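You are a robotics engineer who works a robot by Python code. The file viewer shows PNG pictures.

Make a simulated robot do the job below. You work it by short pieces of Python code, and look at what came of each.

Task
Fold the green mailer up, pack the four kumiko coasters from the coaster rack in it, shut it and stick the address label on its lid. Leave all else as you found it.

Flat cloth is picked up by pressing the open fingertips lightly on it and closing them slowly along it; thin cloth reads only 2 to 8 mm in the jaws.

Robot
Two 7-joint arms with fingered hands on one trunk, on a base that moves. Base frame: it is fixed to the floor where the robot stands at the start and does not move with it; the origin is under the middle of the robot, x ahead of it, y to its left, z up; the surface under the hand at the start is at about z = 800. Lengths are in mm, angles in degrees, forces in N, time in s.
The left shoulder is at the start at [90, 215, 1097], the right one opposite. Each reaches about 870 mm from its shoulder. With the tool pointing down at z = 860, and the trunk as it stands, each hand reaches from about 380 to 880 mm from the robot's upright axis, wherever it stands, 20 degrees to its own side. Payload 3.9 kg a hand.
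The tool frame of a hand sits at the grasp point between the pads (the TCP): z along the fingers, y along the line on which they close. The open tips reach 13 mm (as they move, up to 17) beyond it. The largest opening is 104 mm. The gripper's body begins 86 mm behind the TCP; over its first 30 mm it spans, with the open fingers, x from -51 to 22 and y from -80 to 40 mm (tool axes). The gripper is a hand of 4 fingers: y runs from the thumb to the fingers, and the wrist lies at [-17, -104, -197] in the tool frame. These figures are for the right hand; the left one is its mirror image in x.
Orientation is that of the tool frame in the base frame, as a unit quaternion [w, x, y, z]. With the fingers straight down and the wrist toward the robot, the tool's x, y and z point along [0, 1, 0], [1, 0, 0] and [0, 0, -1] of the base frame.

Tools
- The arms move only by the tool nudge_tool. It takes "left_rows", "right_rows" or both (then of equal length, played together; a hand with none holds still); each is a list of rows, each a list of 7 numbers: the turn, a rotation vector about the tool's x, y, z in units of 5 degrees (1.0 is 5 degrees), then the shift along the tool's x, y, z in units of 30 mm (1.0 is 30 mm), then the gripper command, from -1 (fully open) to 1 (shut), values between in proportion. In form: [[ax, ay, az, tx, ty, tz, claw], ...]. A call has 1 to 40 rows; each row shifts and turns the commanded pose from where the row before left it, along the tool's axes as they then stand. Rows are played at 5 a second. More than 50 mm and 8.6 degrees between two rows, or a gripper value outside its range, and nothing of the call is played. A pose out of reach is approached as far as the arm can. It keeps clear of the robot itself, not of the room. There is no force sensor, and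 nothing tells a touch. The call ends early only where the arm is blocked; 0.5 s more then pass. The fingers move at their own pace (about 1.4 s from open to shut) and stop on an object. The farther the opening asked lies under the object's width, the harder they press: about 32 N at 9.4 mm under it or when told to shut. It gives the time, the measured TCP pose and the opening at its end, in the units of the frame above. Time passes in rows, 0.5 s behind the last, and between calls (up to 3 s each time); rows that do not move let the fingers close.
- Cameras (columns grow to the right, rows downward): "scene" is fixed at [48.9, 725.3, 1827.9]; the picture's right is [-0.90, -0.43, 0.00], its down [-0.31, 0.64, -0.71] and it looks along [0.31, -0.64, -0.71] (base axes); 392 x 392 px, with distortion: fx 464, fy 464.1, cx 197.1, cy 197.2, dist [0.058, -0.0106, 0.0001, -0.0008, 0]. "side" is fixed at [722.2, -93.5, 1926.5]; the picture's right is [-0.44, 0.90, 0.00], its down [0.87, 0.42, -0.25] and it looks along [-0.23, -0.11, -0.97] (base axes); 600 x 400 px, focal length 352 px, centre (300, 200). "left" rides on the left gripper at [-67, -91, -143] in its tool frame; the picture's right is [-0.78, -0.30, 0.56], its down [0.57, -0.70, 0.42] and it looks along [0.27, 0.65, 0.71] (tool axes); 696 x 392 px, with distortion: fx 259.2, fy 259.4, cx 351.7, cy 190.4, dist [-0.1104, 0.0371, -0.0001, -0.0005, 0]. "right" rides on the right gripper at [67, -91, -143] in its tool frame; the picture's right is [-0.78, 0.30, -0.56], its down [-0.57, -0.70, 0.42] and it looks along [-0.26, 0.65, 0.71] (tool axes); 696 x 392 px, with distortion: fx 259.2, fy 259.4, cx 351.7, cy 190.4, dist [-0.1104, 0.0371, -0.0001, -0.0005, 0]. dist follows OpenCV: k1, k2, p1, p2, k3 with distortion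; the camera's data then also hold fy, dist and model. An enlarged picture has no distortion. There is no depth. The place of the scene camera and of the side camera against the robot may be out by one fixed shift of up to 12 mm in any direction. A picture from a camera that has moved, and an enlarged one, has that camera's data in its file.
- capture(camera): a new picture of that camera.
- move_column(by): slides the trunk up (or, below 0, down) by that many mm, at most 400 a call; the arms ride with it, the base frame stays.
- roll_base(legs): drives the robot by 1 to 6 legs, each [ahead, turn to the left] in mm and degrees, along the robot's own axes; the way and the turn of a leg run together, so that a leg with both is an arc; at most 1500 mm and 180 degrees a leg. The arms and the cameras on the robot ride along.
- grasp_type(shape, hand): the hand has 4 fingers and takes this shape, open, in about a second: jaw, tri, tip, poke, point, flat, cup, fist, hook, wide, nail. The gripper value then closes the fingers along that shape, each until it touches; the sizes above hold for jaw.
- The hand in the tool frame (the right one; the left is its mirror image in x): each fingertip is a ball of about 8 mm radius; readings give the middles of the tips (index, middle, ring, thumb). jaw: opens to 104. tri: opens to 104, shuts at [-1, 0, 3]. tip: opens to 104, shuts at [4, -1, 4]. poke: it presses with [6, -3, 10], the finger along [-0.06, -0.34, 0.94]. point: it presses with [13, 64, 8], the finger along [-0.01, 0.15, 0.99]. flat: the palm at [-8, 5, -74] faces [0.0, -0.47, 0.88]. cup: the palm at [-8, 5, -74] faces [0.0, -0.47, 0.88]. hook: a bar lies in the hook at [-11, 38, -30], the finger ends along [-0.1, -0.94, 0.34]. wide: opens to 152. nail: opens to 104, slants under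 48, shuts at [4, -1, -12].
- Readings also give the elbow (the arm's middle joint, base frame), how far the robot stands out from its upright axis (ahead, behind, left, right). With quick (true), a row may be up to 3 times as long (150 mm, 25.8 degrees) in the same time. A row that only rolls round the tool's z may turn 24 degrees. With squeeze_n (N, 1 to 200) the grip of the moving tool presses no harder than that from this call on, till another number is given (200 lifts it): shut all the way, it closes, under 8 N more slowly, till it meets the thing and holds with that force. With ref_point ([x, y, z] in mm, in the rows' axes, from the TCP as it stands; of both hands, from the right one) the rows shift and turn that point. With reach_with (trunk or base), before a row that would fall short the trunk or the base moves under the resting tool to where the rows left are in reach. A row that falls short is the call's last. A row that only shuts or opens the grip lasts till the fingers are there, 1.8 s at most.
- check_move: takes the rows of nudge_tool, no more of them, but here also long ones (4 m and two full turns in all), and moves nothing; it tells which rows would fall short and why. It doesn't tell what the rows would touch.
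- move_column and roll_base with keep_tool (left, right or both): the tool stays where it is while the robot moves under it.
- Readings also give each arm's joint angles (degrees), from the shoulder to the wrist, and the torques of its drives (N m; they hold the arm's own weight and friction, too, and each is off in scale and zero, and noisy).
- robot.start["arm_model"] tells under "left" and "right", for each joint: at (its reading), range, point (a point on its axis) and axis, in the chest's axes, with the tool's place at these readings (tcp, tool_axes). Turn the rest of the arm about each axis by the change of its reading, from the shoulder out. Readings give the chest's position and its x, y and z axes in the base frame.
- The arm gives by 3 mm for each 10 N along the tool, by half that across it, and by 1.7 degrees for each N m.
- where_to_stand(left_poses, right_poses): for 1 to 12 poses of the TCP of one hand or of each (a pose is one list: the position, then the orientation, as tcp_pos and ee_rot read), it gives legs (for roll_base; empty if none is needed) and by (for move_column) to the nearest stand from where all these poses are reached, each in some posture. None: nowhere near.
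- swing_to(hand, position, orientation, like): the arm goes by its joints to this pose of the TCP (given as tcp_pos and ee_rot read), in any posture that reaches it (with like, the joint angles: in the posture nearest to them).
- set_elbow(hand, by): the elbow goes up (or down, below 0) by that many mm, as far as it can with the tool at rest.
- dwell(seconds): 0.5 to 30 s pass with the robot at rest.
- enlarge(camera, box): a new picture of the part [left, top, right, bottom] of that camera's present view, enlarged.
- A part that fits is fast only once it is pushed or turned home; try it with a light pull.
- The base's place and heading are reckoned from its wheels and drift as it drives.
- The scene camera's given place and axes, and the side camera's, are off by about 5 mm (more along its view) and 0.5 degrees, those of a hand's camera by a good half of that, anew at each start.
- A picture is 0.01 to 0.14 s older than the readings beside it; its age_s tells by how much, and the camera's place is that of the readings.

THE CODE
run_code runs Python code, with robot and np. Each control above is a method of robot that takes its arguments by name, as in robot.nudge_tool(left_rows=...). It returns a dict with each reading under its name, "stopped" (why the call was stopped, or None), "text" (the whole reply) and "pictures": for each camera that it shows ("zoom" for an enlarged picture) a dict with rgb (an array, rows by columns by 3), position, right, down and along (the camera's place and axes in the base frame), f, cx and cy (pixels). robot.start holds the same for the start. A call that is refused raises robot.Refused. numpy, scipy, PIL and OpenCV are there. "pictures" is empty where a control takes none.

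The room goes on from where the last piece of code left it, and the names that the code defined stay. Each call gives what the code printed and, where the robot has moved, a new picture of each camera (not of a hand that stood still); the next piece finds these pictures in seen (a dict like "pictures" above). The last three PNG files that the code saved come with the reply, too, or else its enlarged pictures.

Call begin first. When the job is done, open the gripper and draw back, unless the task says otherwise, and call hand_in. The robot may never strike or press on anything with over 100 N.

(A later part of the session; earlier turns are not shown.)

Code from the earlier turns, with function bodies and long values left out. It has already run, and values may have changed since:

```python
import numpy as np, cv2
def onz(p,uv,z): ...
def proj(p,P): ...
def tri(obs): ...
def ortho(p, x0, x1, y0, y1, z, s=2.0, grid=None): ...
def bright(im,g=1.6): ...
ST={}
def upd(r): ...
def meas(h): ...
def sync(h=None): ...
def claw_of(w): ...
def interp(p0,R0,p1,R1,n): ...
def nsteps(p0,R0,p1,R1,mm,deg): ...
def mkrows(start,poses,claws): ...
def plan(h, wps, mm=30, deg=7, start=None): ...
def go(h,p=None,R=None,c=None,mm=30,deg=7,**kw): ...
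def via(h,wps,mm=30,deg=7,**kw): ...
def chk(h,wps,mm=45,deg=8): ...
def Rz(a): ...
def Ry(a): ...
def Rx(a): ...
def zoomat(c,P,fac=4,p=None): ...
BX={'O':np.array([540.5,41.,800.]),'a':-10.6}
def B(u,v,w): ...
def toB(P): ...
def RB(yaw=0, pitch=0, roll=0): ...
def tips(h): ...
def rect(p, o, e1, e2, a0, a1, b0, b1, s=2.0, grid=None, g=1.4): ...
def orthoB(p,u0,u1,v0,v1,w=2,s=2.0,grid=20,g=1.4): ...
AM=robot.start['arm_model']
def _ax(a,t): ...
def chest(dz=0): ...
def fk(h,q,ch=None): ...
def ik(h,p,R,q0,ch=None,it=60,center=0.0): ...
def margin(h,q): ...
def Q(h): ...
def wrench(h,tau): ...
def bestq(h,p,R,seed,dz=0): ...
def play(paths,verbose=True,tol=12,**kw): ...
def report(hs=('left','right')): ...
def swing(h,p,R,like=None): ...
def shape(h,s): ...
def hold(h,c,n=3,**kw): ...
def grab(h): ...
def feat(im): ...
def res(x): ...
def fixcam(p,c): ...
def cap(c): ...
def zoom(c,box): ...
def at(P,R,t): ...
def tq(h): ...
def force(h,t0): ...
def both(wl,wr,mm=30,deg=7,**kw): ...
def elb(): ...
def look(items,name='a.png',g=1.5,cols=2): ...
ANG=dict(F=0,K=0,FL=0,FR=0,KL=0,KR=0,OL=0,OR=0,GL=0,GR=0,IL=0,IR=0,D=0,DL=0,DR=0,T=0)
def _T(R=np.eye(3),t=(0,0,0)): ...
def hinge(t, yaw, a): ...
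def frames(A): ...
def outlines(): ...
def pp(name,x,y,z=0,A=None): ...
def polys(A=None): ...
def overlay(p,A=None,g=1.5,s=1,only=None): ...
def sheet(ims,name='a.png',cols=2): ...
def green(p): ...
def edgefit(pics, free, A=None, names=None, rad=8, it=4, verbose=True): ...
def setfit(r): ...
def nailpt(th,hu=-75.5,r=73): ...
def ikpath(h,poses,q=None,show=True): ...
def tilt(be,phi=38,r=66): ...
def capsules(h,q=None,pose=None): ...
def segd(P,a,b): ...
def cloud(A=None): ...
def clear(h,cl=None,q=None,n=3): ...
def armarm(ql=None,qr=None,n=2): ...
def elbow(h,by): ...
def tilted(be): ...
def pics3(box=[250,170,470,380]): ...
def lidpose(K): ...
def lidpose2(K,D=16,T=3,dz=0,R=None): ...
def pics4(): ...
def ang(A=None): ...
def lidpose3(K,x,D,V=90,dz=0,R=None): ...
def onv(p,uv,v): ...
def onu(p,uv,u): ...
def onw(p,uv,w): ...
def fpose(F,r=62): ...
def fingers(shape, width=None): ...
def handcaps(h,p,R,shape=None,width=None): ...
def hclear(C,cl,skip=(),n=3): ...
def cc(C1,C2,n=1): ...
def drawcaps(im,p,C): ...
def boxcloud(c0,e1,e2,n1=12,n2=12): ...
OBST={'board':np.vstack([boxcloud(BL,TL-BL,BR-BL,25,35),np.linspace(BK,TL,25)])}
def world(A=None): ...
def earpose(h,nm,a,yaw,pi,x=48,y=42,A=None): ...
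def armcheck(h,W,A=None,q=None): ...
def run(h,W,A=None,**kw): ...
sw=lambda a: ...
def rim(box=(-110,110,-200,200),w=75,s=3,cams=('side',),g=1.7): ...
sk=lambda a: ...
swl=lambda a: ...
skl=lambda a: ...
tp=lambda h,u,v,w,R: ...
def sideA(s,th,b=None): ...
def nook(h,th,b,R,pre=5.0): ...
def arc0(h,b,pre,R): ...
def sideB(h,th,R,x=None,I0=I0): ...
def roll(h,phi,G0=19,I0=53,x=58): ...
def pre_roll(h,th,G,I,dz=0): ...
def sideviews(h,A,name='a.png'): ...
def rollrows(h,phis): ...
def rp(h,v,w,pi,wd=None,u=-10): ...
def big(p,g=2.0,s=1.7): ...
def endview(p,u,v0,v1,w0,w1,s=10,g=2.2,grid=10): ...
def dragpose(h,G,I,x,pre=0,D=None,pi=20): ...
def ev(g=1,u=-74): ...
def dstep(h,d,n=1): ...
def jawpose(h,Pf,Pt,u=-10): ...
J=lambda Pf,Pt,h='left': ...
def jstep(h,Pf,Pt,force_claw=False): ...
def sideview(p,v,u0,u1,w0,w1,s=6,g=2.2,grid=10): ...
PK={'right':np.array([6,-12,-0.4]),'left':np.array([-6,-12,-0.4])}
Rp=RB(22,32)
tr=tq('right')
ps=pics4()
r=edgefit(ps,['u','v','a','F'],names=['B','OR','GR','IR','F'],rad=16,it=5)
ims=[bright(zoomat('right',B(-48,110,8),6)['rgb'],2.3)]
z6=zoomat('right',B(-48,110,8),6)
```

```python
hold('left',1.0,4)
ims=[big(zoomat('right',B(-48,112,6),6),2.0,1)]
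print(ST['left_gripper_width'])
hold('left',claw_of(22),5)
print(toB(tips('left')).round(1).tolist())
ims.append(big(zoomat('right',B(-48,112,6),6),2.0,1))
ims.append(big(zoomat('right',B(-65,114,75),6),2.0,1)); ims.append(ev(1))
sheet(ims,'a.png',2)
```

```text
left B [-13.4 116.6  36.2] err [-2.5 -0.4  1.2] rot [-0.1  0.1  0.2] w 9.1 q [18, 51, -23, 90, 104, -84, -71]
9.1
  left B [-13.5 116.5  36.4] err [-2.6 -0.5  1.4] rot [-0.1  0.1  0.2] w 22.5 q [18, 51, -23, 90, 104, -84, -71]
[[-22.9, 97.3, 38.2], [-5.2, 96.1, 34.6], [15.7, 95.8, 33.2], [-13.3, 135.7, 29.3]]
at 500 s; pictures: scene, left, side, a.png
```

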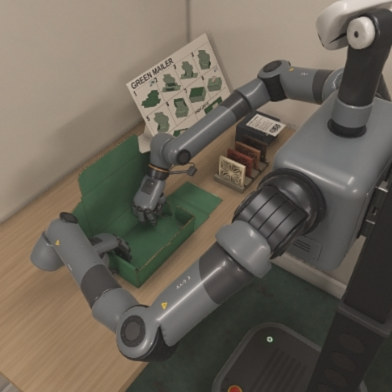

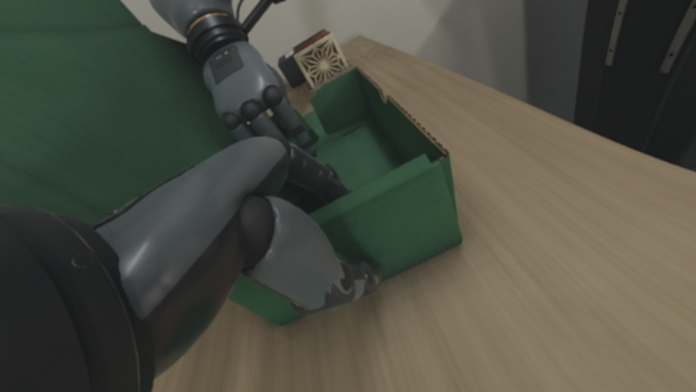

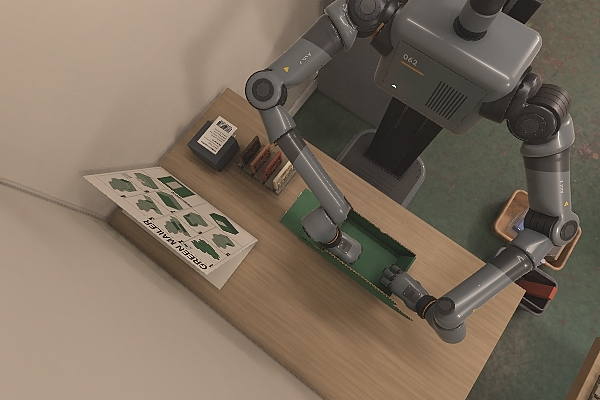

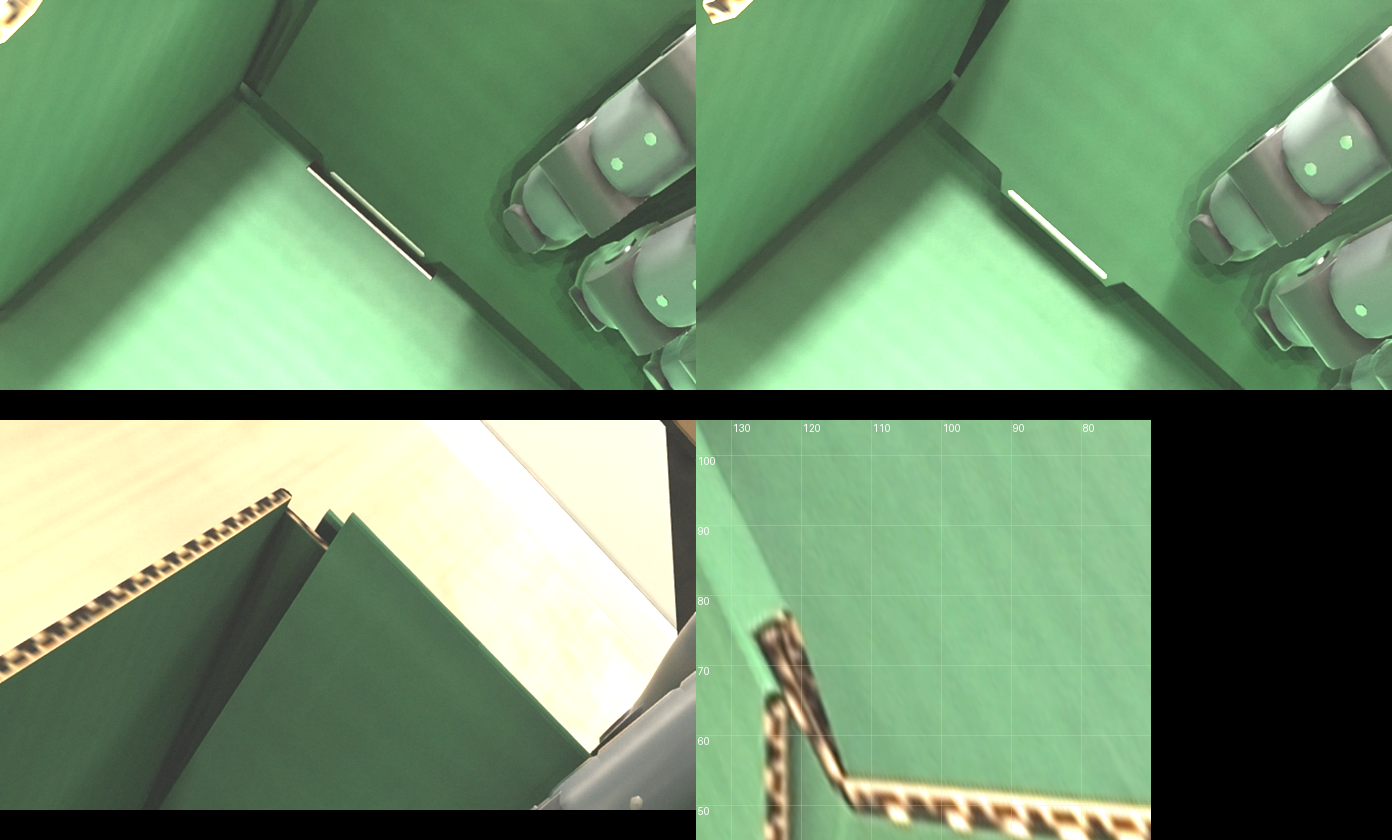

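```python
hold('left',1.0,6,squeeze_n=14)
print(toB(tips('left')).round(1).tolist())
run('right',[(B(-5,-45,125),RB(88,5)),(B(-50,10,145),RB(50,22))],mm=30)
shape('right','jaw'); hold('right',1.0,3)
print(np.round(ST['right_fingertips'],1).tolist())
ps=pics4()
r=edgefit(ps,['u','v','a','F','K'],names=['B','OR','GR','IR','F','DR','DL','T'],rad=16,it=5)
setfit(r); print(BX); elb()
sheet(rim((-110,130,-300,160),w=75,s=2),'a.png',1)
```

```text
left B [-13.4 116.5  36.2] err [-2.5 -0.5  1.2] rot [-0.1  0.1  0.3] w 10.7 q [18, 51, -23, 90, 104, -84, -71]
[[-22.2, 104.8, 36.3], [-4.5, 101.6, 33.9], [16.0, 100.1, 32.6], [-13.0, 124.7, 32.7]]
arm right margin 22 [(79, 'wr', 'T'), (111, 'fore0', 'rack')]
  right B [-48.3   9.3 144.6] err [ 1.7 -0.7 -0.4] rot [-0.1  0.3 -0.5] w 0.0 q [34, 34, -70, 122, 5, -48, 46]
  right B [-48.1   9.1 144.2] err [ 1.9 -0.9 -0.8] rot [-0.3  0.2 -0.4] w 0.0 q [34, 35, -70, 122, 5, -48, 46]
[[7.0, 2.7, 4.0], [-11.0, 3.3, 3.6], [-30.0, 5.7, -0.6], [-0.1, -6.4, 2.0]]
fit {'u': -8.7, 'v': -2.2, 'a': -4.0, 'F': -0.1, 'K': 3.1} n [23, 83, 124, 176] med 0.48
{'O': array([539.1,  28.6, 800. ]), 'a': np.float64(-11.67684480664235)}
  elbows [-299.  308.  271.] [-220. -470.  244.]
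at 511 s; pictures: scene, right, left, side, a.png
```

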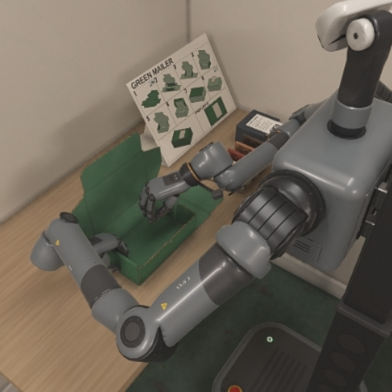

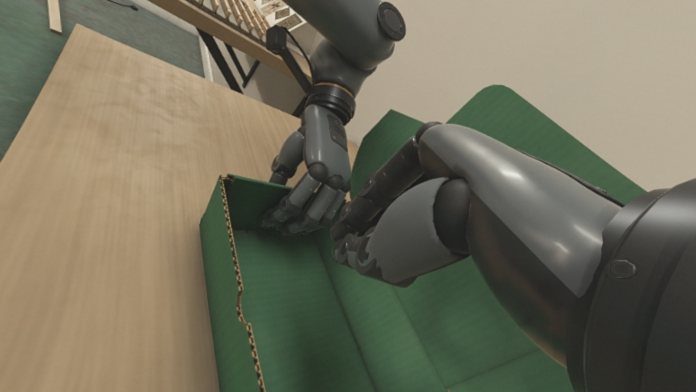

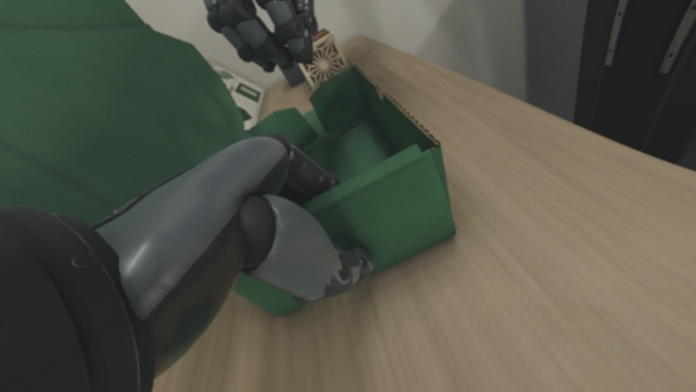

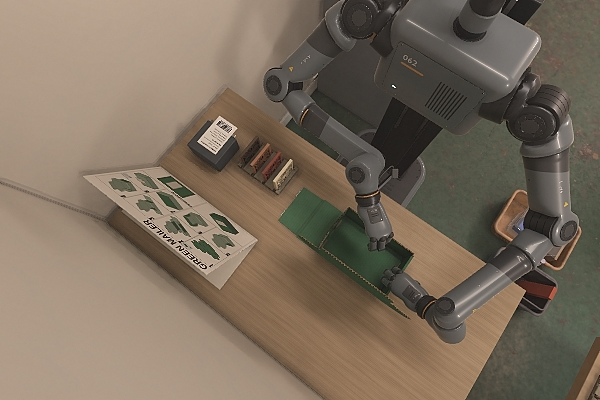

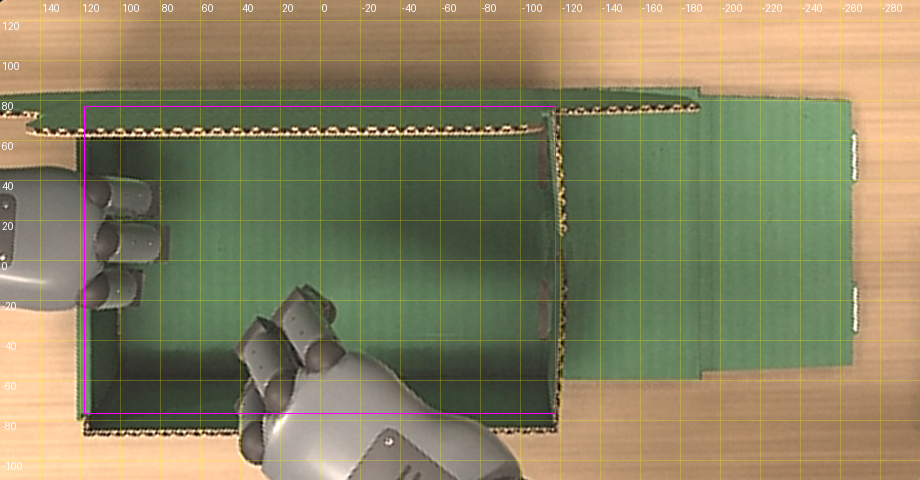

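```python
TJ=np.array([0,-6.4,2.])
CL=handcaps('left',*meas('left'),'jaw',10)
for yaw,pi,u in ((5,25,-62),(5,30,-62),(10,30,-62),(5,35,-62)):
    R=RB(yaw,pi);p=at(B(u,115,84),R,TJ)
    q,e=ik('right',p,R,Q('right'),None,80,0.15);C=handcaps('right',p,R,'jaw',0)
    print(yaw,pi,'e',round(e),q.round(),round(margin('right',q)),cc(C,CL),armarm(None,q,1))
Rp=RB(5,30)
run('right',[(at(B(-75,80,130),RB(20,28),TJ),RB(20,28)),(at(B(-70,116,115),Rp,TJ),Rp),(at(B(-64,116,99),Rp,TJ),Rp)],mm=20,deg=6)
print(toB(tips('right')).round(1).tolist())
ps=look([('left',(-55,116,100),2),('right',(-70,116,85),5),('side',(-50,110,85),6),('scene',(-55,116,85),6)],'a.png',g=1.8)
```

```text
5 25 e 0 [ 24. -12. -78.  77. -42. -83.  85.] 11 [(13, 'I0', 'b1')] [(47, 'b1', 'b1')]
5 30 e 0 [ 20. -12. -78.  75. -50. -81.  87.] 11 [(17, 'I0', 'b1')] [(52, 'b1', 'b1')]
10 30 e 0 [ 20.  -9. -79.  79. -49. -76.  84.] 14 [(16, 'R1', 'I0')] [(53, 'b1', 'b1')]
5 35 e 0 [ 18. -12. -79.  73. -58. -78.  89.] 11 [(19, 'M2', 'I0')] [(58, 'b1', 'b1')]
arm right margin 10 [(106, 'fore0', 'table'), (110, 'fore0', 'table')]
  right B [-57.2 116.7 104. ] err [2.2 0.3 0.1] rot [ 0.1  0.2 -0.3] w 0.0 q [54, -6, -97, 84, -13, -97, 108]
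[[-53.5, 124.0, 101.9], [-53.4, 105.9, 102.3], [-50.2, 87.1, 107.3], [-58.0, 114.8, 102.3]]
at 514 s; pictures: scene, right, side, a.png
```

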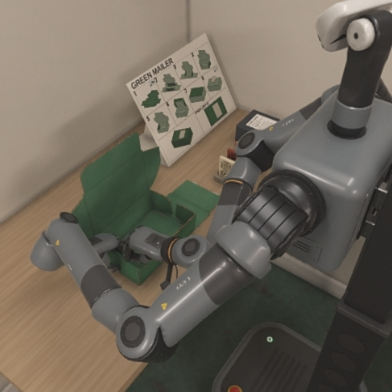

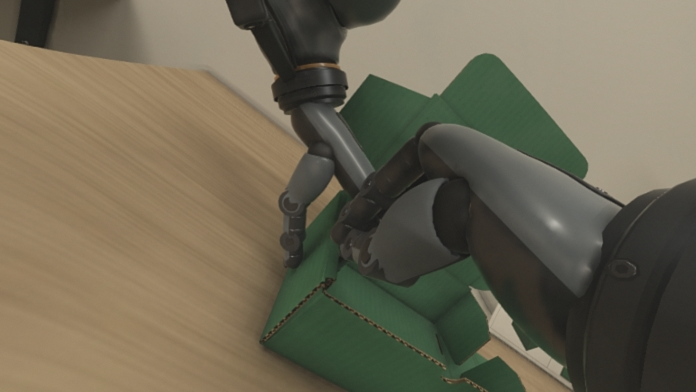

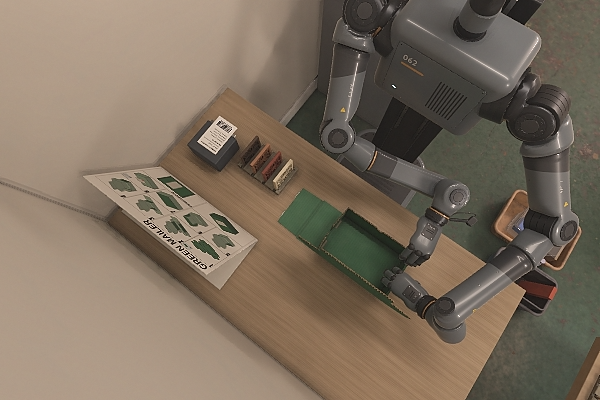

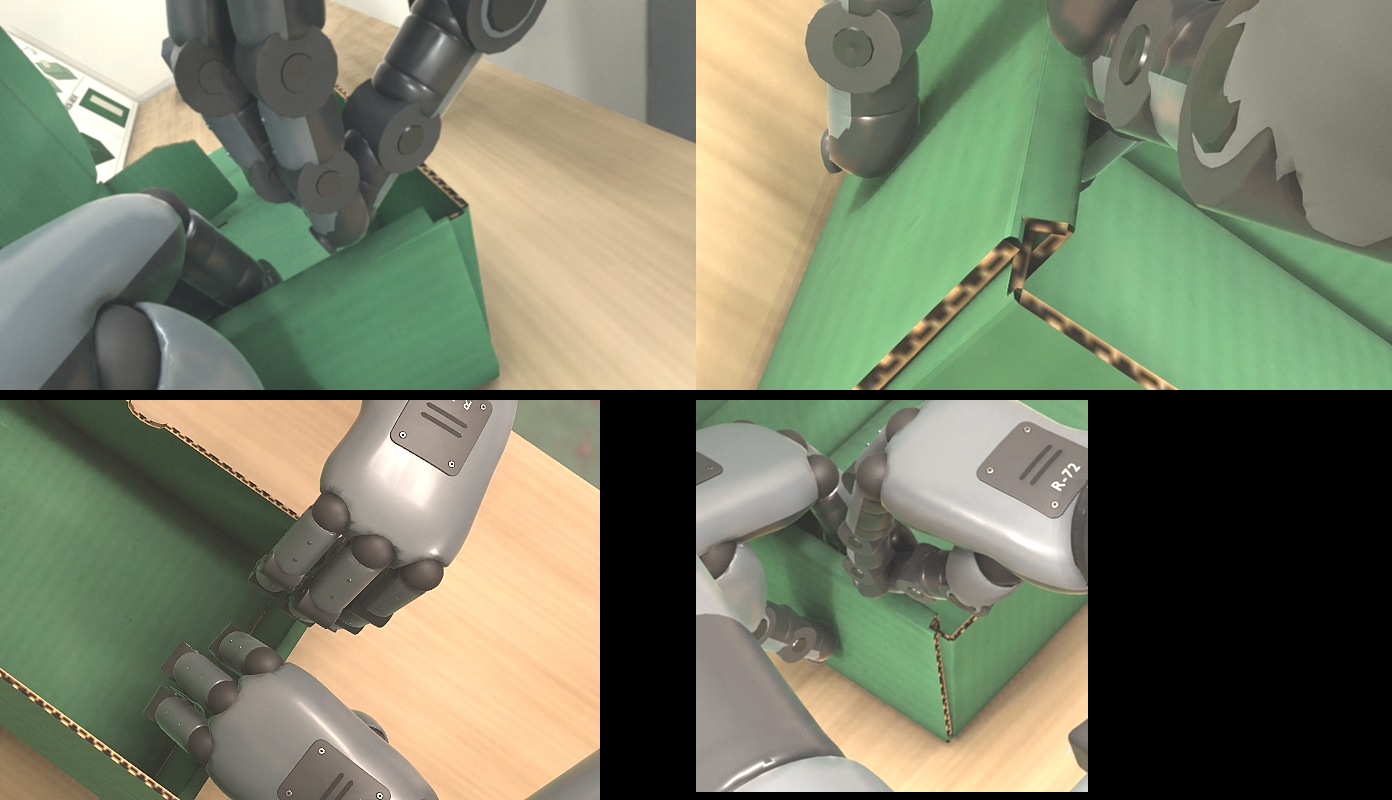

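```python
print(AM['right']['range'])
hold('left',1.0,3,squeeze_n=8,verbose=False)
go('right',at(B(-64,116,93),Rp,TJ),mm=3,verbose=False)
tr=tq('right'); ims=[bright(zoomat('right',B(-73,116,80),6)['rgb'],1.8)]
for w in (86,80,75):
    go('right',at(B(-64,116,w),Rp,TJ),mm=3,verbose=False,tol=25)
    F=force('right',tr)
    print(w,F.round(1),toB(tips('right'))[[0,1,3]].round(1).tolist(),np.round(ST['right_fingertips'][3],1),'L',ST['left_gripper_width'])
    ims.append(bright(zoomat('right',B(-73,116,80),6)['rgb'],1.8))
    if F[2]>30 or abs(toB(tips('right'))[3][1]-114)>5: break
report(['right'])
sheet(ims,'a.png',2)
```

```text
[[-66.0, 170.0], [-23.0, 147.0], [-147.0, 147.0], [2.0, 144.0], [-164.0, 164.0], [-115.0, 115.0], [-172.0, 172.0]]
86 [-0.1 -1.4  7.4] [[-55.3, 123.0, 92.0], [-55.1, 104.3, 92.0], [-61.3, 112.5, 92.5]] [-2.6 -2.1  0.2] L 9.6
80 [-2.1 -4.1 15.6] [[-55.3, 123.0, 89.8], [-53.1, 105.2, 90.4], [-59.4, 113.3, 91.9]] [-1.9  0.4 -0.2] L 9.3
75 [-5.3 -6.9 21.8] [[-53.1, 124.7, 89.6], [-52.5, 106.9, 90.1], [-57.4, 115.2, 92.1]] [-1.9  2.3 -0.1] L 6.3
  right B [-59.5 116.9  90.9] err [-0.1  0.5 11. ] rot [ 0.4 -0.4 -0.1] w 0.0 q [53, -6, -99, 81, -14, -96, 109]
at 519 s; pictures: scene, right, side, a.png
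```

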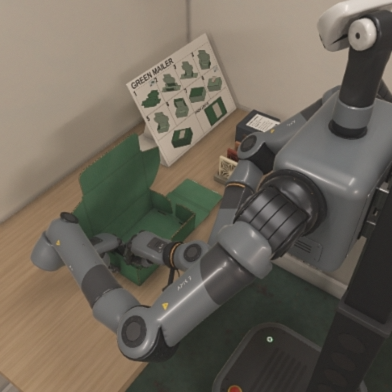

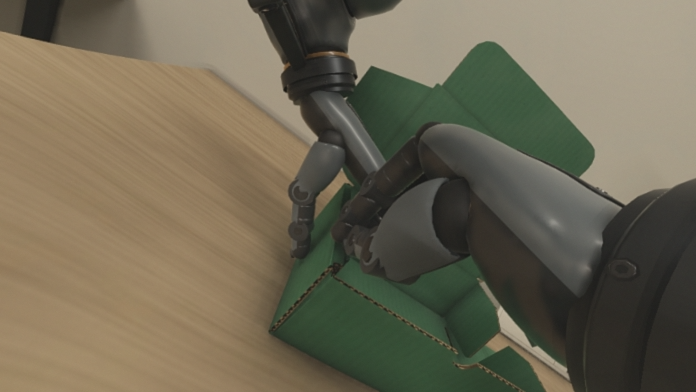

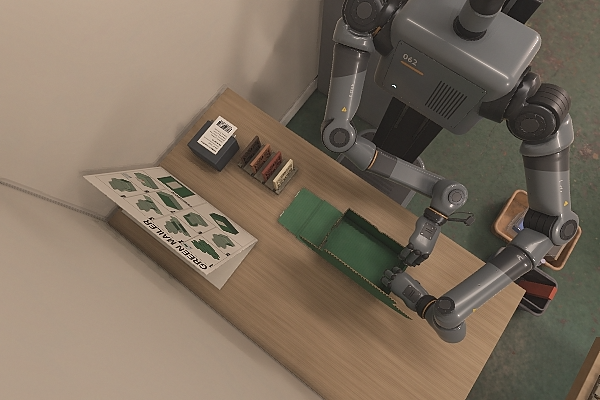

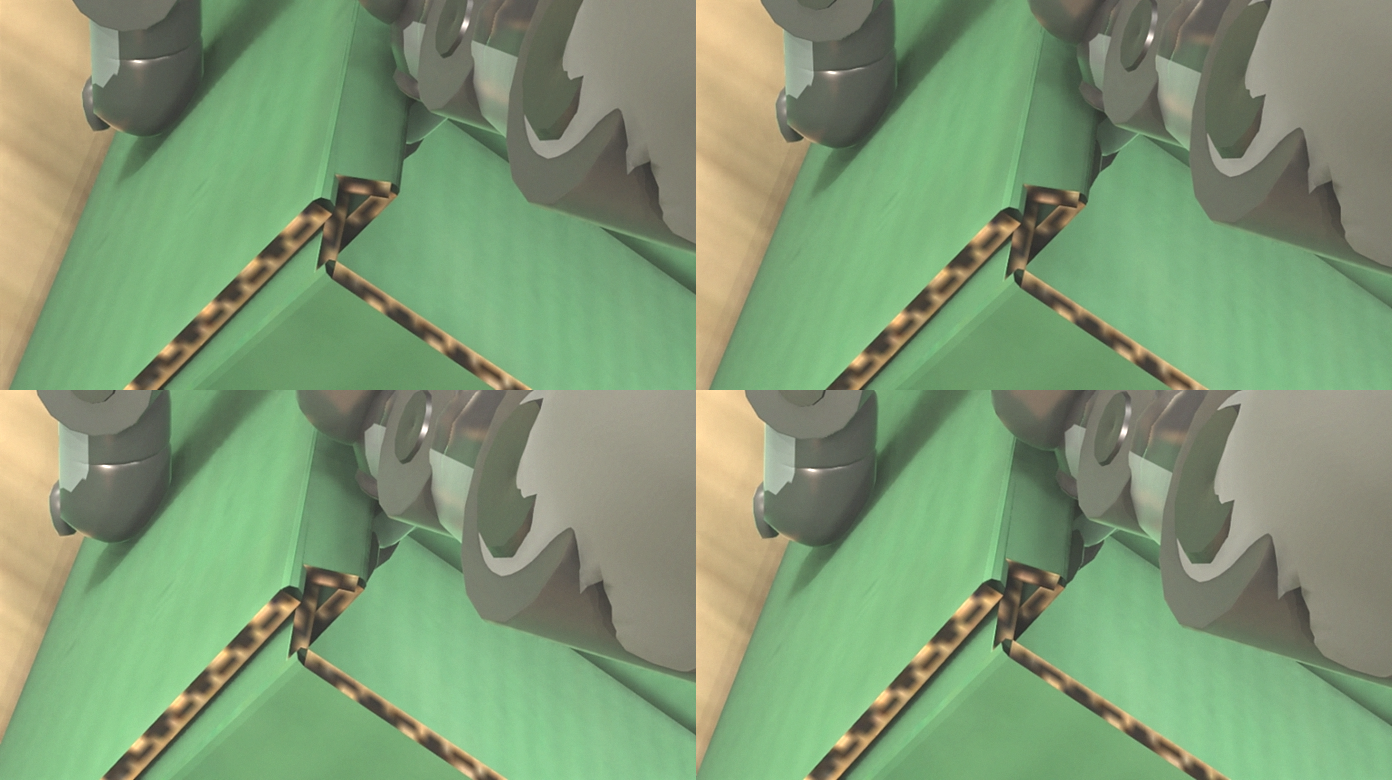

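```python
ims=[]
for w in (70,65,60):
    go('right',at(B(-65,115,w),Rp,TJ),mm=3,verbose=False,tol=30)
    F=force('right',tr)
    print(w,F.round(1),toB(tips('right'))[[0,1,3]].round(1).tolist(),np.round(ST['right_fingertips'][3],1),'L',ST['left_gripper_width'],toB(tips('left'))[[1,3]].round(1).tolist())
    ims.append(bright(zoomat('right',B(-73,116,80),6)['rgb'],1.8))
    if F[2]>37 or abs(toB(tips('right'))[3][1]-114)>5: break
report(['right'])
ims.append(bright(zoomat('left',B(-60,116,85),4)['rgb'],1.8))
sheet(ims,'a.png',2)
```

```text
70 [-3.1 -7.1 27.2] [[-53.7, 123.4, 87.6], [-52.6, 105.8, 87.9], [-58.0, 113.4, 91.7]] [-2.4  3.2 -1.4] L 6.3 [[-1.8, 107.9, 33.0], [-12.7, 128.9, 30.0]]
65 [-2.5 -8.3 35.1] [[-55.4, 124.2, 87.6], [-52.9, 106.4, 87.5], [-59.7, 115.7, 91.2]] [-0.6  4.3 -2.6] L 6.2 [[-2.0, 108.2, 33.3], [-12.9, 130.1, 30.4]]
60 [ -5.7 -10.2  42.6] [[-54.0, 124.2, 85.9], [-53.5, 106.2, 85.5], [-61.5, 115.9, 90.4]] [-0.6  4.3 -2.6] L 5.6 [[-2.8, 107.2, 34.7], [-13.8, 129.1, 31.8]]
  right B [-63.8 116.3  85.9] err [-3.3  0.9 21. ] rot [ 0.8 -1.6  0. ] w 0.0 q [53, -7, -100, 80, -15, -96, 111]
at 521 s; pictures: scene, right, side, a.png
```

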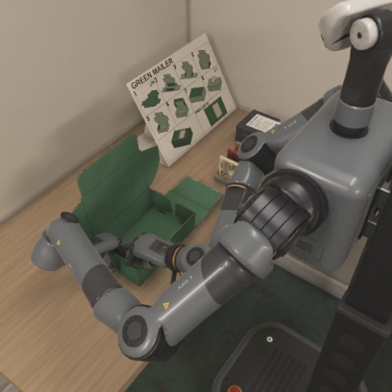

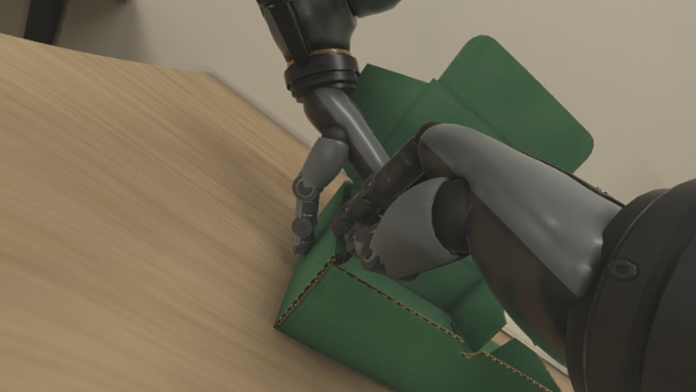

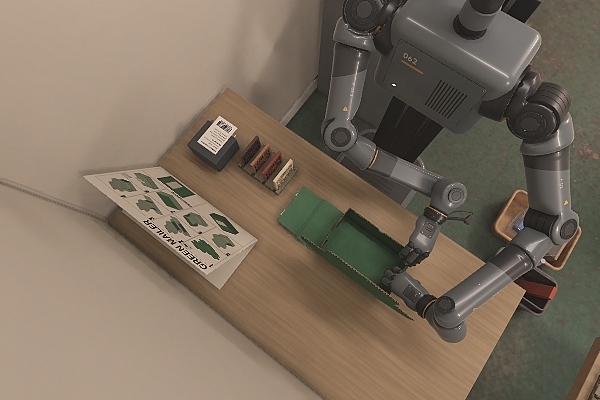

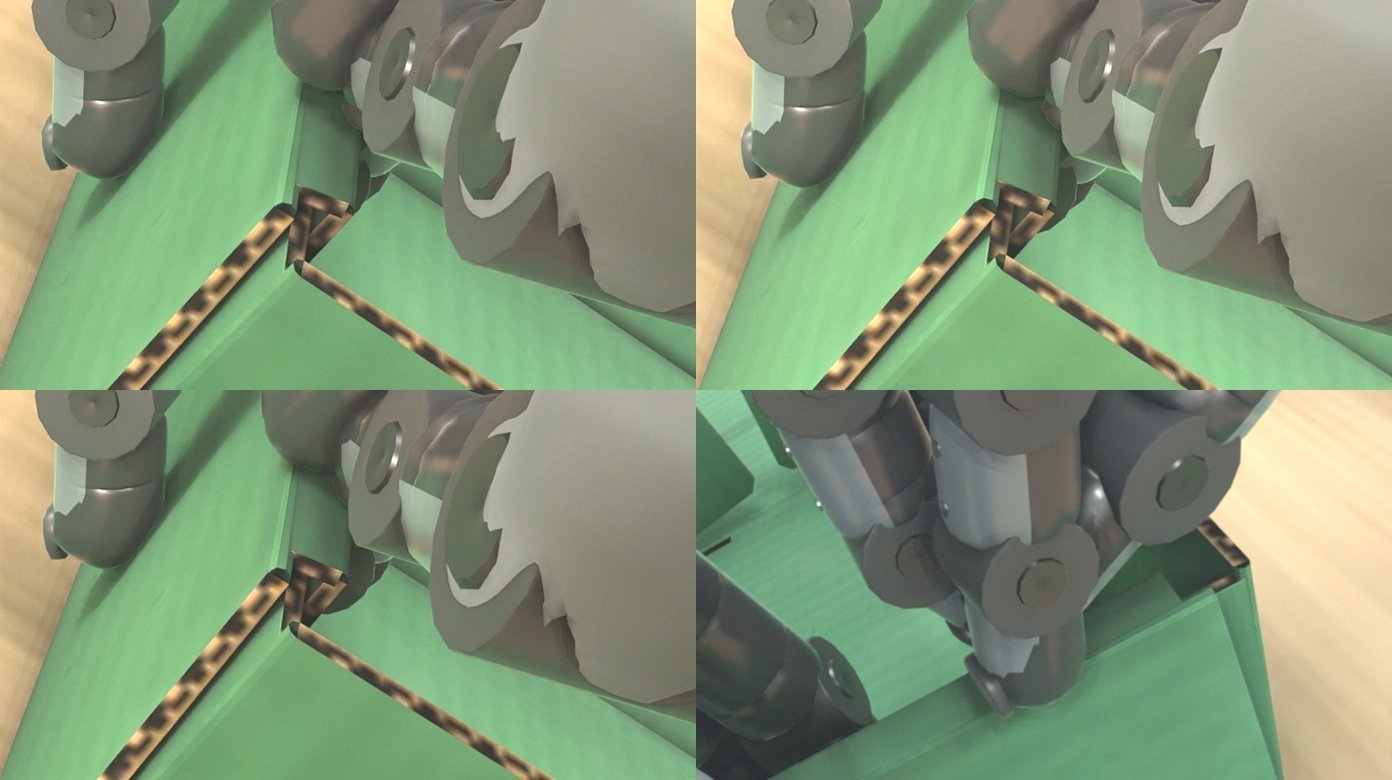

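```python
upd(robot.dwell(seconds=3))
hold('left',claw_of(26),5)
ims=[bright(zoomat('right',B(-73,116,80),6)['rgb'],1.8)]
go('right',at(B(-65,116,80),Rp,TJ),mm=3,verbose=False,tol=30)
go('right',at(B(-65,116,100),Rp,TJ),mm=4,tol=30)
ims.append(bright(zoomat('right',B(-73,116,80),6)['rgb'],1.8))
ims.append(bright(zoomat('right',B(-40,116,50),2)['rgb'],1.8))
ims.append(bright(zoomat('side',B(-30,110,50),6)['rgb'],1.8))
sheet(ims,'a.png',2)
```

```text
left B [-12.  118.5  36.5] err [-1.4 -0.4  1.5] rot [ 0.1 -0.1  0.3] w 26.7 q [19, 50, -23, 89, 104, -84, -71]
  right B [-57.4 114.7 104.9] err [ 3.  -1.7 -0. ] rot [ 0.1  0.4 -0.3] w 0.0 q [53, -5, -97, 84, -14, -98, 107]
at 530 s; pictures: scene, right, left, side, a.png
```

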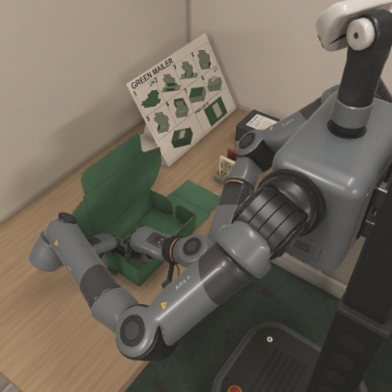

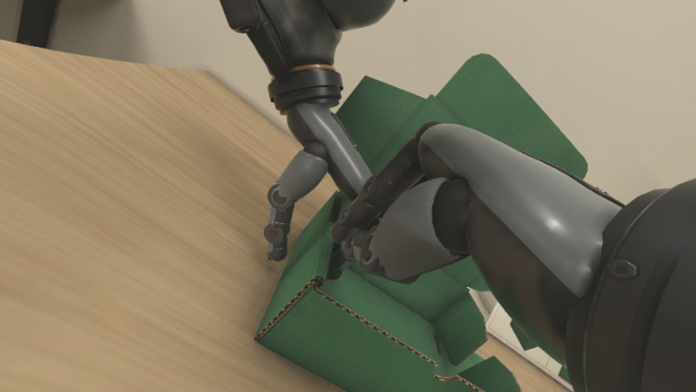

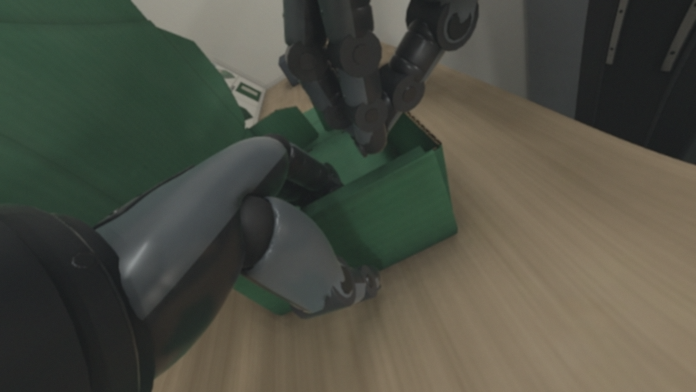

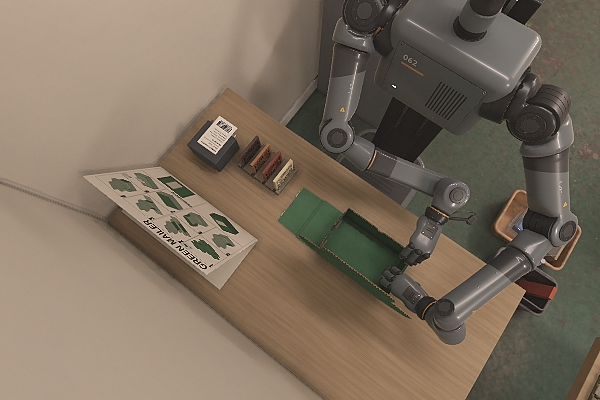

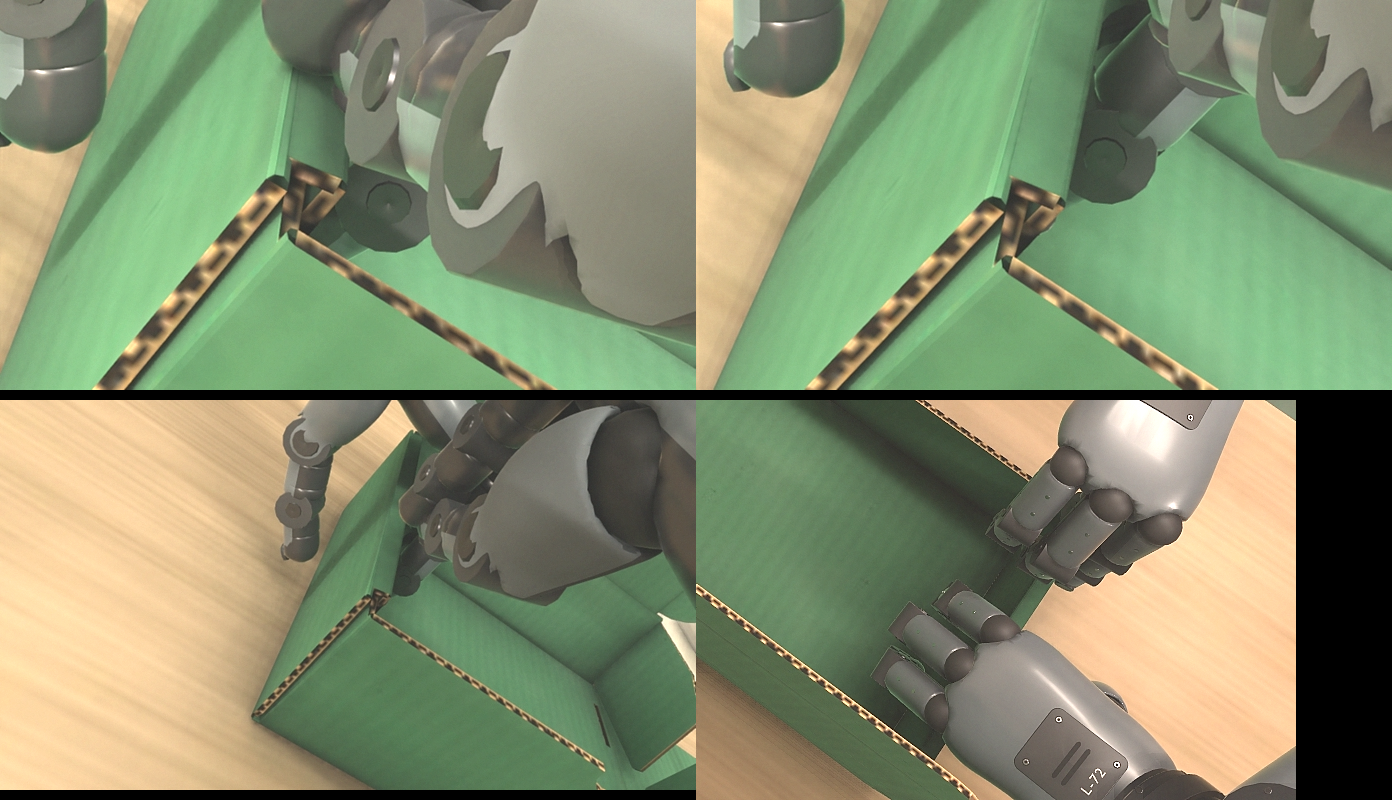

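```python
run('right',[(at(B(-75,110,125),RB(10,28),TJ),RB(10,28)),(B(-50,10,145),RB(50,22)),(B(0,-45,125),RB(88,5))],mm=30)
hold('left',claw_of(45),3,verbose=False)
run('left',[(B(-10,120,60),RB(-90,10,-6)),(B(-10,135,130),RB(-90,8,0))],mm=20)
go('right',B(0,-45,95),RB(90,8),claw_of(60))
ps=pics4()
ANG.update(OL=90,GL=88,IL=92)
r=edgefit(ps,['u','v','a','F','K'],names=['B','OR','GR','IR','F','DR','DL','T'],rad=10,it=5); setfit(r); print(BX,ANG)
sheet([big(zoomat('right',B(-40,112,6),6),1.8,1),big(zoomat('right',B(40,112,6),6),1.8,1),big(zoomat('right',B(0,112,40),2),1.8,1),big(zoomat('side',B(0,100,40),5),1.6,1)],'a.png',2)
```

```text
arm right margin 14 [(63, 'wr', 'T'), (121, 'fore0', 'rack')]
  right B [ -0.2 -46.1 124.5] err [-0.2 -1.1 -0.5] rot [ 0.2  0.1 -0.5] w 0.0 q [103, 40, -128, 105, 24, 10, 66]
arm left margin 35 [(64, 'wr', 'DL'), (123, 'wr', 'DL')]
  left B [-13.1 134.3 131.7] err [-3.1 -0.7  1.7] rot [0.1 0.2 0.4] w 44.2 q [11, 62, -12, 110, 105, -79, -65]
  right B [  1.9 -47.6  93.7] err [ 1.9 -2.6 -1.3] rot [-0.1  0.3 -0.4] w 58.6 q [95, 40, -125, 100, 22, 12, 61]
fit {'u': 0.5, 'v': 0.6, 'a': 0.3, 'F': 0.8, 'K': 1.0} n [23, 44, 129, 186] med 0.53
{'O': array([539.8,  29.1, 800. ]), 'a': np.float64(-11.410491907694766)} {'F': np.float64(85.14046220191621), 'K': np.float64(87.09664170587911), 'FL': 92, 'FR': 87, 'KL': 88, 'KR': 87, 'OL': 90, 'OR': 0, 'GL': 88, 'GR': 0, 'IL': 92, 'IR': 0, 'D': 0, 'DL': 0, 'DR': 0, 'T': 3}
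at 539 s; pictures: scene, right, left, side, a.png
```

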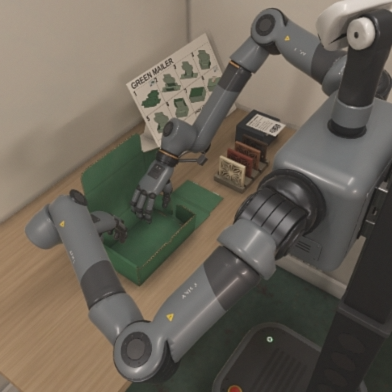

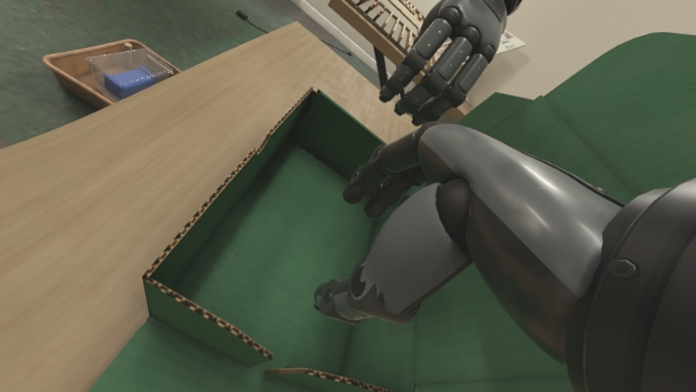

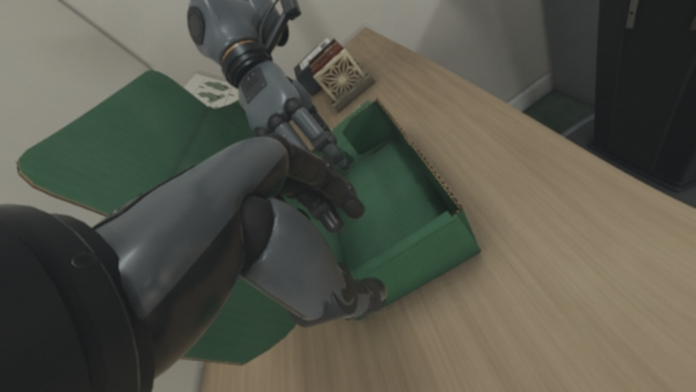

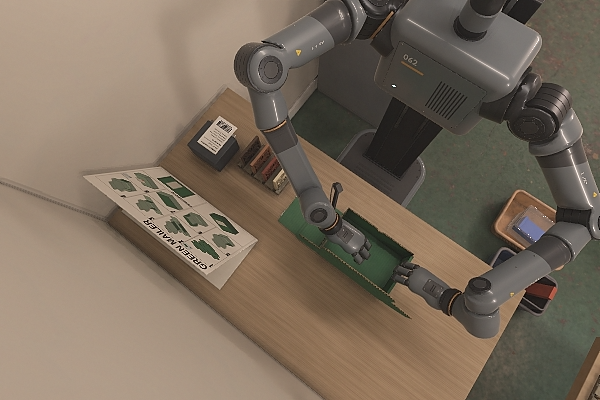

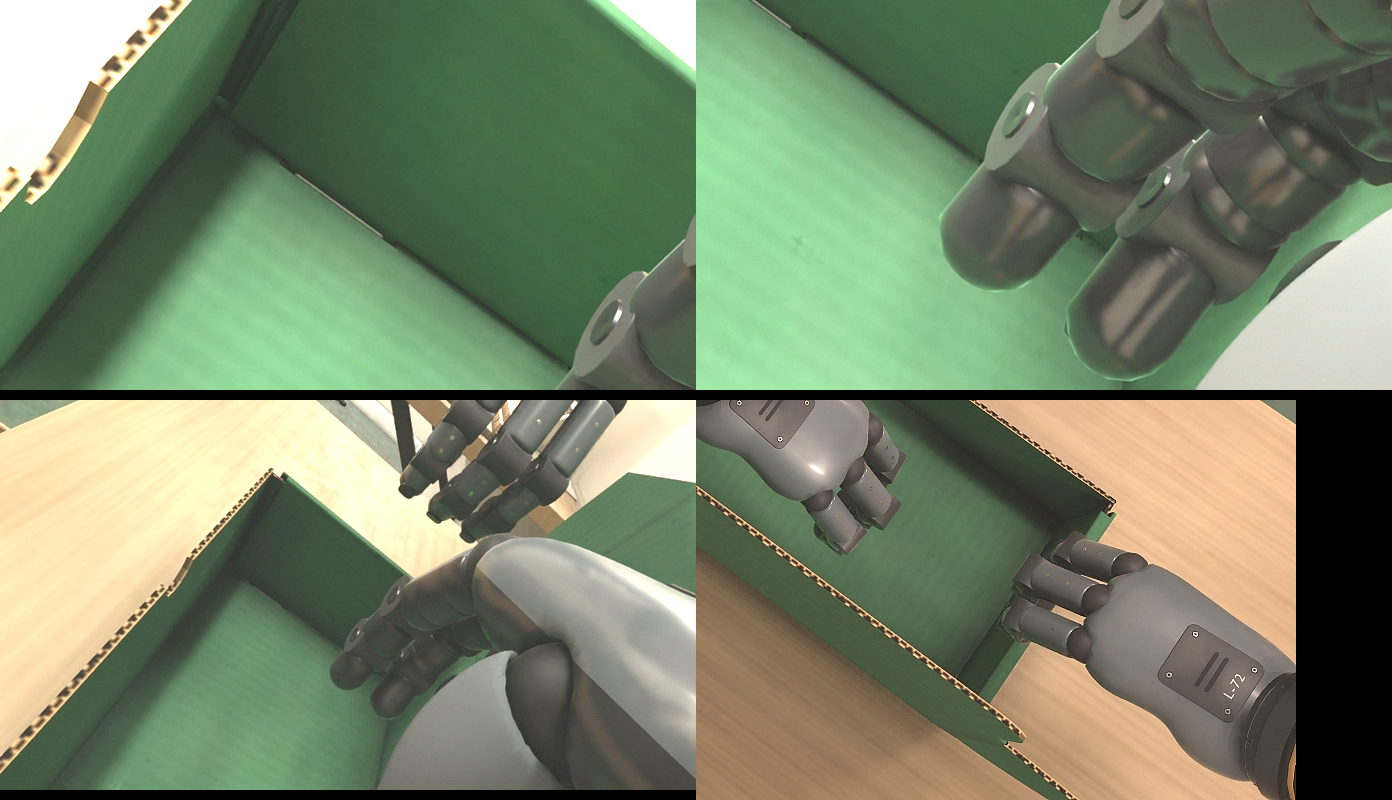

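```python
h='right'; R5=RB(90,5); R12=RB(90,12)
print({k:(toB(P).min(0).round(),toB(P).max(0).round()) for k,P in OBST.items()})
cl={k:v for k,v in world().items() if k in OBST or k in('DR','D','T','K','F')}
q=Q(h)
L=[tp(h,0,-297,60,R5),tp(h,0,-297,7.5,R5),arc0(h,30,2,R5),arc0(h,76,2,R5),tp(h,0,-295,70,R12),tp(h,0,-292,28,R12),tp(h,0,-266,29,R12)]
A0=dict(ANG,IR=36)
L+=[sideB(h,th,R12)[:2] for th in (0,30,60,90)]
for p,R in L:
    q,e=ik(h,p,R,q,None,60,0.1)
    print(toB(p).round(),'e',round(e),q.round(),hclear(handcaps(h,p,R,'nail',46),cl,n=3),hclear({k:v for k,v in capsules(h,q).items() if k in('upper','fore0','fore','wr')},cl,n=1))
```

```text
{'board': (array([ 157., -706.,    0.]), array([ 339., -285.,  274.])), 'rack': (array([-107., -475.,    0.]), array([  18., -322.,  100.])), 'printer': (array([-105., -670.,   80.]), array([  26., -539.,   80.]))}
[   1. -265.   50.] e 0 [  71.   69. -111.   95.  -23.   32.   74.] [(-6, 'T0', 'rack'), (1, 'T1', 'rack'), (9, 'T2', 'rack')] [(54, 'fore', 'rack')]
[   1. -265.   -2.] e 0 [ 55.  63. -96.  85. -35.  35.  78.] [(-9, 'T1', 'rack'), (-6, 'T0', 'rack'), (-4, 'T2', 'rack')] [(1, 'fore', 'rack')]
[   1. -243.   36.] e 0 [ 55.  65. -89.  90. -45.  37.  89.] [(16, 'T0', 'rack'), (23, 'T1', 'rack'), (31, 'T2', 'rack')] [(41, 'fore', 'rack')]
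[   1. -196.   72.] e 0 [ 58.  62. -87.  93. -52.  37. 102.] [(34, 'b2', 'DR'), (38, 'R0', 'DR'), (43, 'R1', 'DR')] [(80, 'fore', 'rack')]
[   1. -262.   64.] e 0 [ 44.  69. -75.  91. -42.  44.  83.] [(-6, 'T0', 'rack'), (-1, 'T1', 'rack'), (9, 'T2', 'rack')] [(47, 'fore', 'rack')]
[   1. -259.   22.] e 0 [ 40.  63. -74.  85. -43.  44.  80.] [(-7, 'T0', 'rack'), (0, 'T1', 'rack'), (7, 'T2', 'rack')] [(5, 'fore', 'rack')]
[   1. -233.   23.] e 0 [ 40.  60. -74.  85. -47.  43.  84.] [(18, 'fl', 'rack'), (19, 'T0', 'rack'), (20, 'T2', 'table')] [(6, 'fore', 'rack')]
[   1. -231.   27.] e 0 [ 40.  60. -72.  85. -48.  43.  85.] [(21, 'T0', 'rack'), (21, 'fl', 'rack'), (24, 'T2', 'table')] [(10, 'fore', 'rack')]
[   1. -166.  100.] e 0 [ 51.  61. -75.  94. -53.  40. 102.] [(34, 'b2', 'DR'), (39, 'R0', 'DR'), (40, 'R1', 'DR')] [(85, 'fore', 'rack')]
[   1. -100.  122.] e 0 [ 60.  54. -81.  94. -55.  35. 112.] [(35, 'b2', 'D'), (40, 'R0', 'D'), (42, 'R1', 'D')] [(82, 'fore', 'DR')]
[  1. -33. 108.] e 0 [ 66.  43. -87.  87. -56.  30. 116.] [(34, 'b2', 'D'), (35, 'fl', 'DR'), (40, 'R0', 'D')] [(24, 'fore', 'DR')]
at 539 s; pictures: none, as the robot has not moved
```

```python
go('right',B(0,-70,135),RB(90,5),verbose=False)
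elbow('right',-150)
via('left',[rp('left',117,100,4,40),rp('left',117,50,4,40)],mm=15)
hold('left',1.0,5,squeeze_n=15); print(toB(tips('left')).round(1).tolist())
tl=tq('left')
go('left',*rp('left',162,49,4)[:2],mm=8); print(force('left',tl).round(1))
hold('left',claw_of(40),4)
go('left',*rp('left',162,125,4)[:2],mm=20)
BX['O']=B(0,45,0)
ps=pics4()
r=edgefit(ps,['u','v','a','F','K'],names=['B','OR','GR','IR','F','DR','DL','T'],rad=16,it=5); setfit(r); print(BX)
sheet(rim((-110,130,-400,160),w=75,s=2),'a.png',1)
```

```text
right B [  1.5 -72.5 136.1] err [ 1.5 -2.5  1.1] rot [-0.1  0.2 -0.3] w 58.6 q [67, 48, -81, 92, -68, 40, 130]
  elbows [-337.  349.  316.] [-139. -489.  396.]
  left B [-13.  116.1  50. ] err [-3.  -0.9  0. ] rot [-0.4 -0.   0. ] w 40.8 q [12, 57, -22, 106, 94, -73, -67]
  left B [-13.4 116.   50.4] err [-3.4 -1.   0.4] rot [-0.2 -0.2 -0.1] w 2.4 q [12, 57, -22, 106, 94, -73, -67]
[[-20.9, 109.1, 45.5], [-2.9, 108.4, 46.7], [17.5, 108.0, 51.4], [-13.4, 129.6, 45.8]]
  left B [-13.2 162.1  50.7] err [-3.2  0.1  1.7] rot [-0.2 -0.   0. ] w 2.4 q [10, 59, -18, 102, 98, -76, -73]
[ 1.1 -1.4 -1. ]
  left B [-13.2 162.   50.6] err [-3.2  0.   1.6] rot [-0.2 -0.   0. ] w 37.5 q [10, 59, -18, 102, 98, -76, -73]
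  left B [-11.3 162.9 128.1] err [-1.3  0.9  3.1] rot [-0.2 -0.   0. ] w 37.8 q [11, 64, -12, 109, 104, -80, -66]
fit {'u': 4.3, 'v': 3.3, 'a': 2.2, 'F': 0.3, 'K': 0.2} n [34, 63, 118, 184] med 0.47
{'O': array([553.5,  75.5, 800. ]), 'a': np.float64(-9.17989726801965)}
at 552 s; pictures: scene, right, left, side, a.png
```

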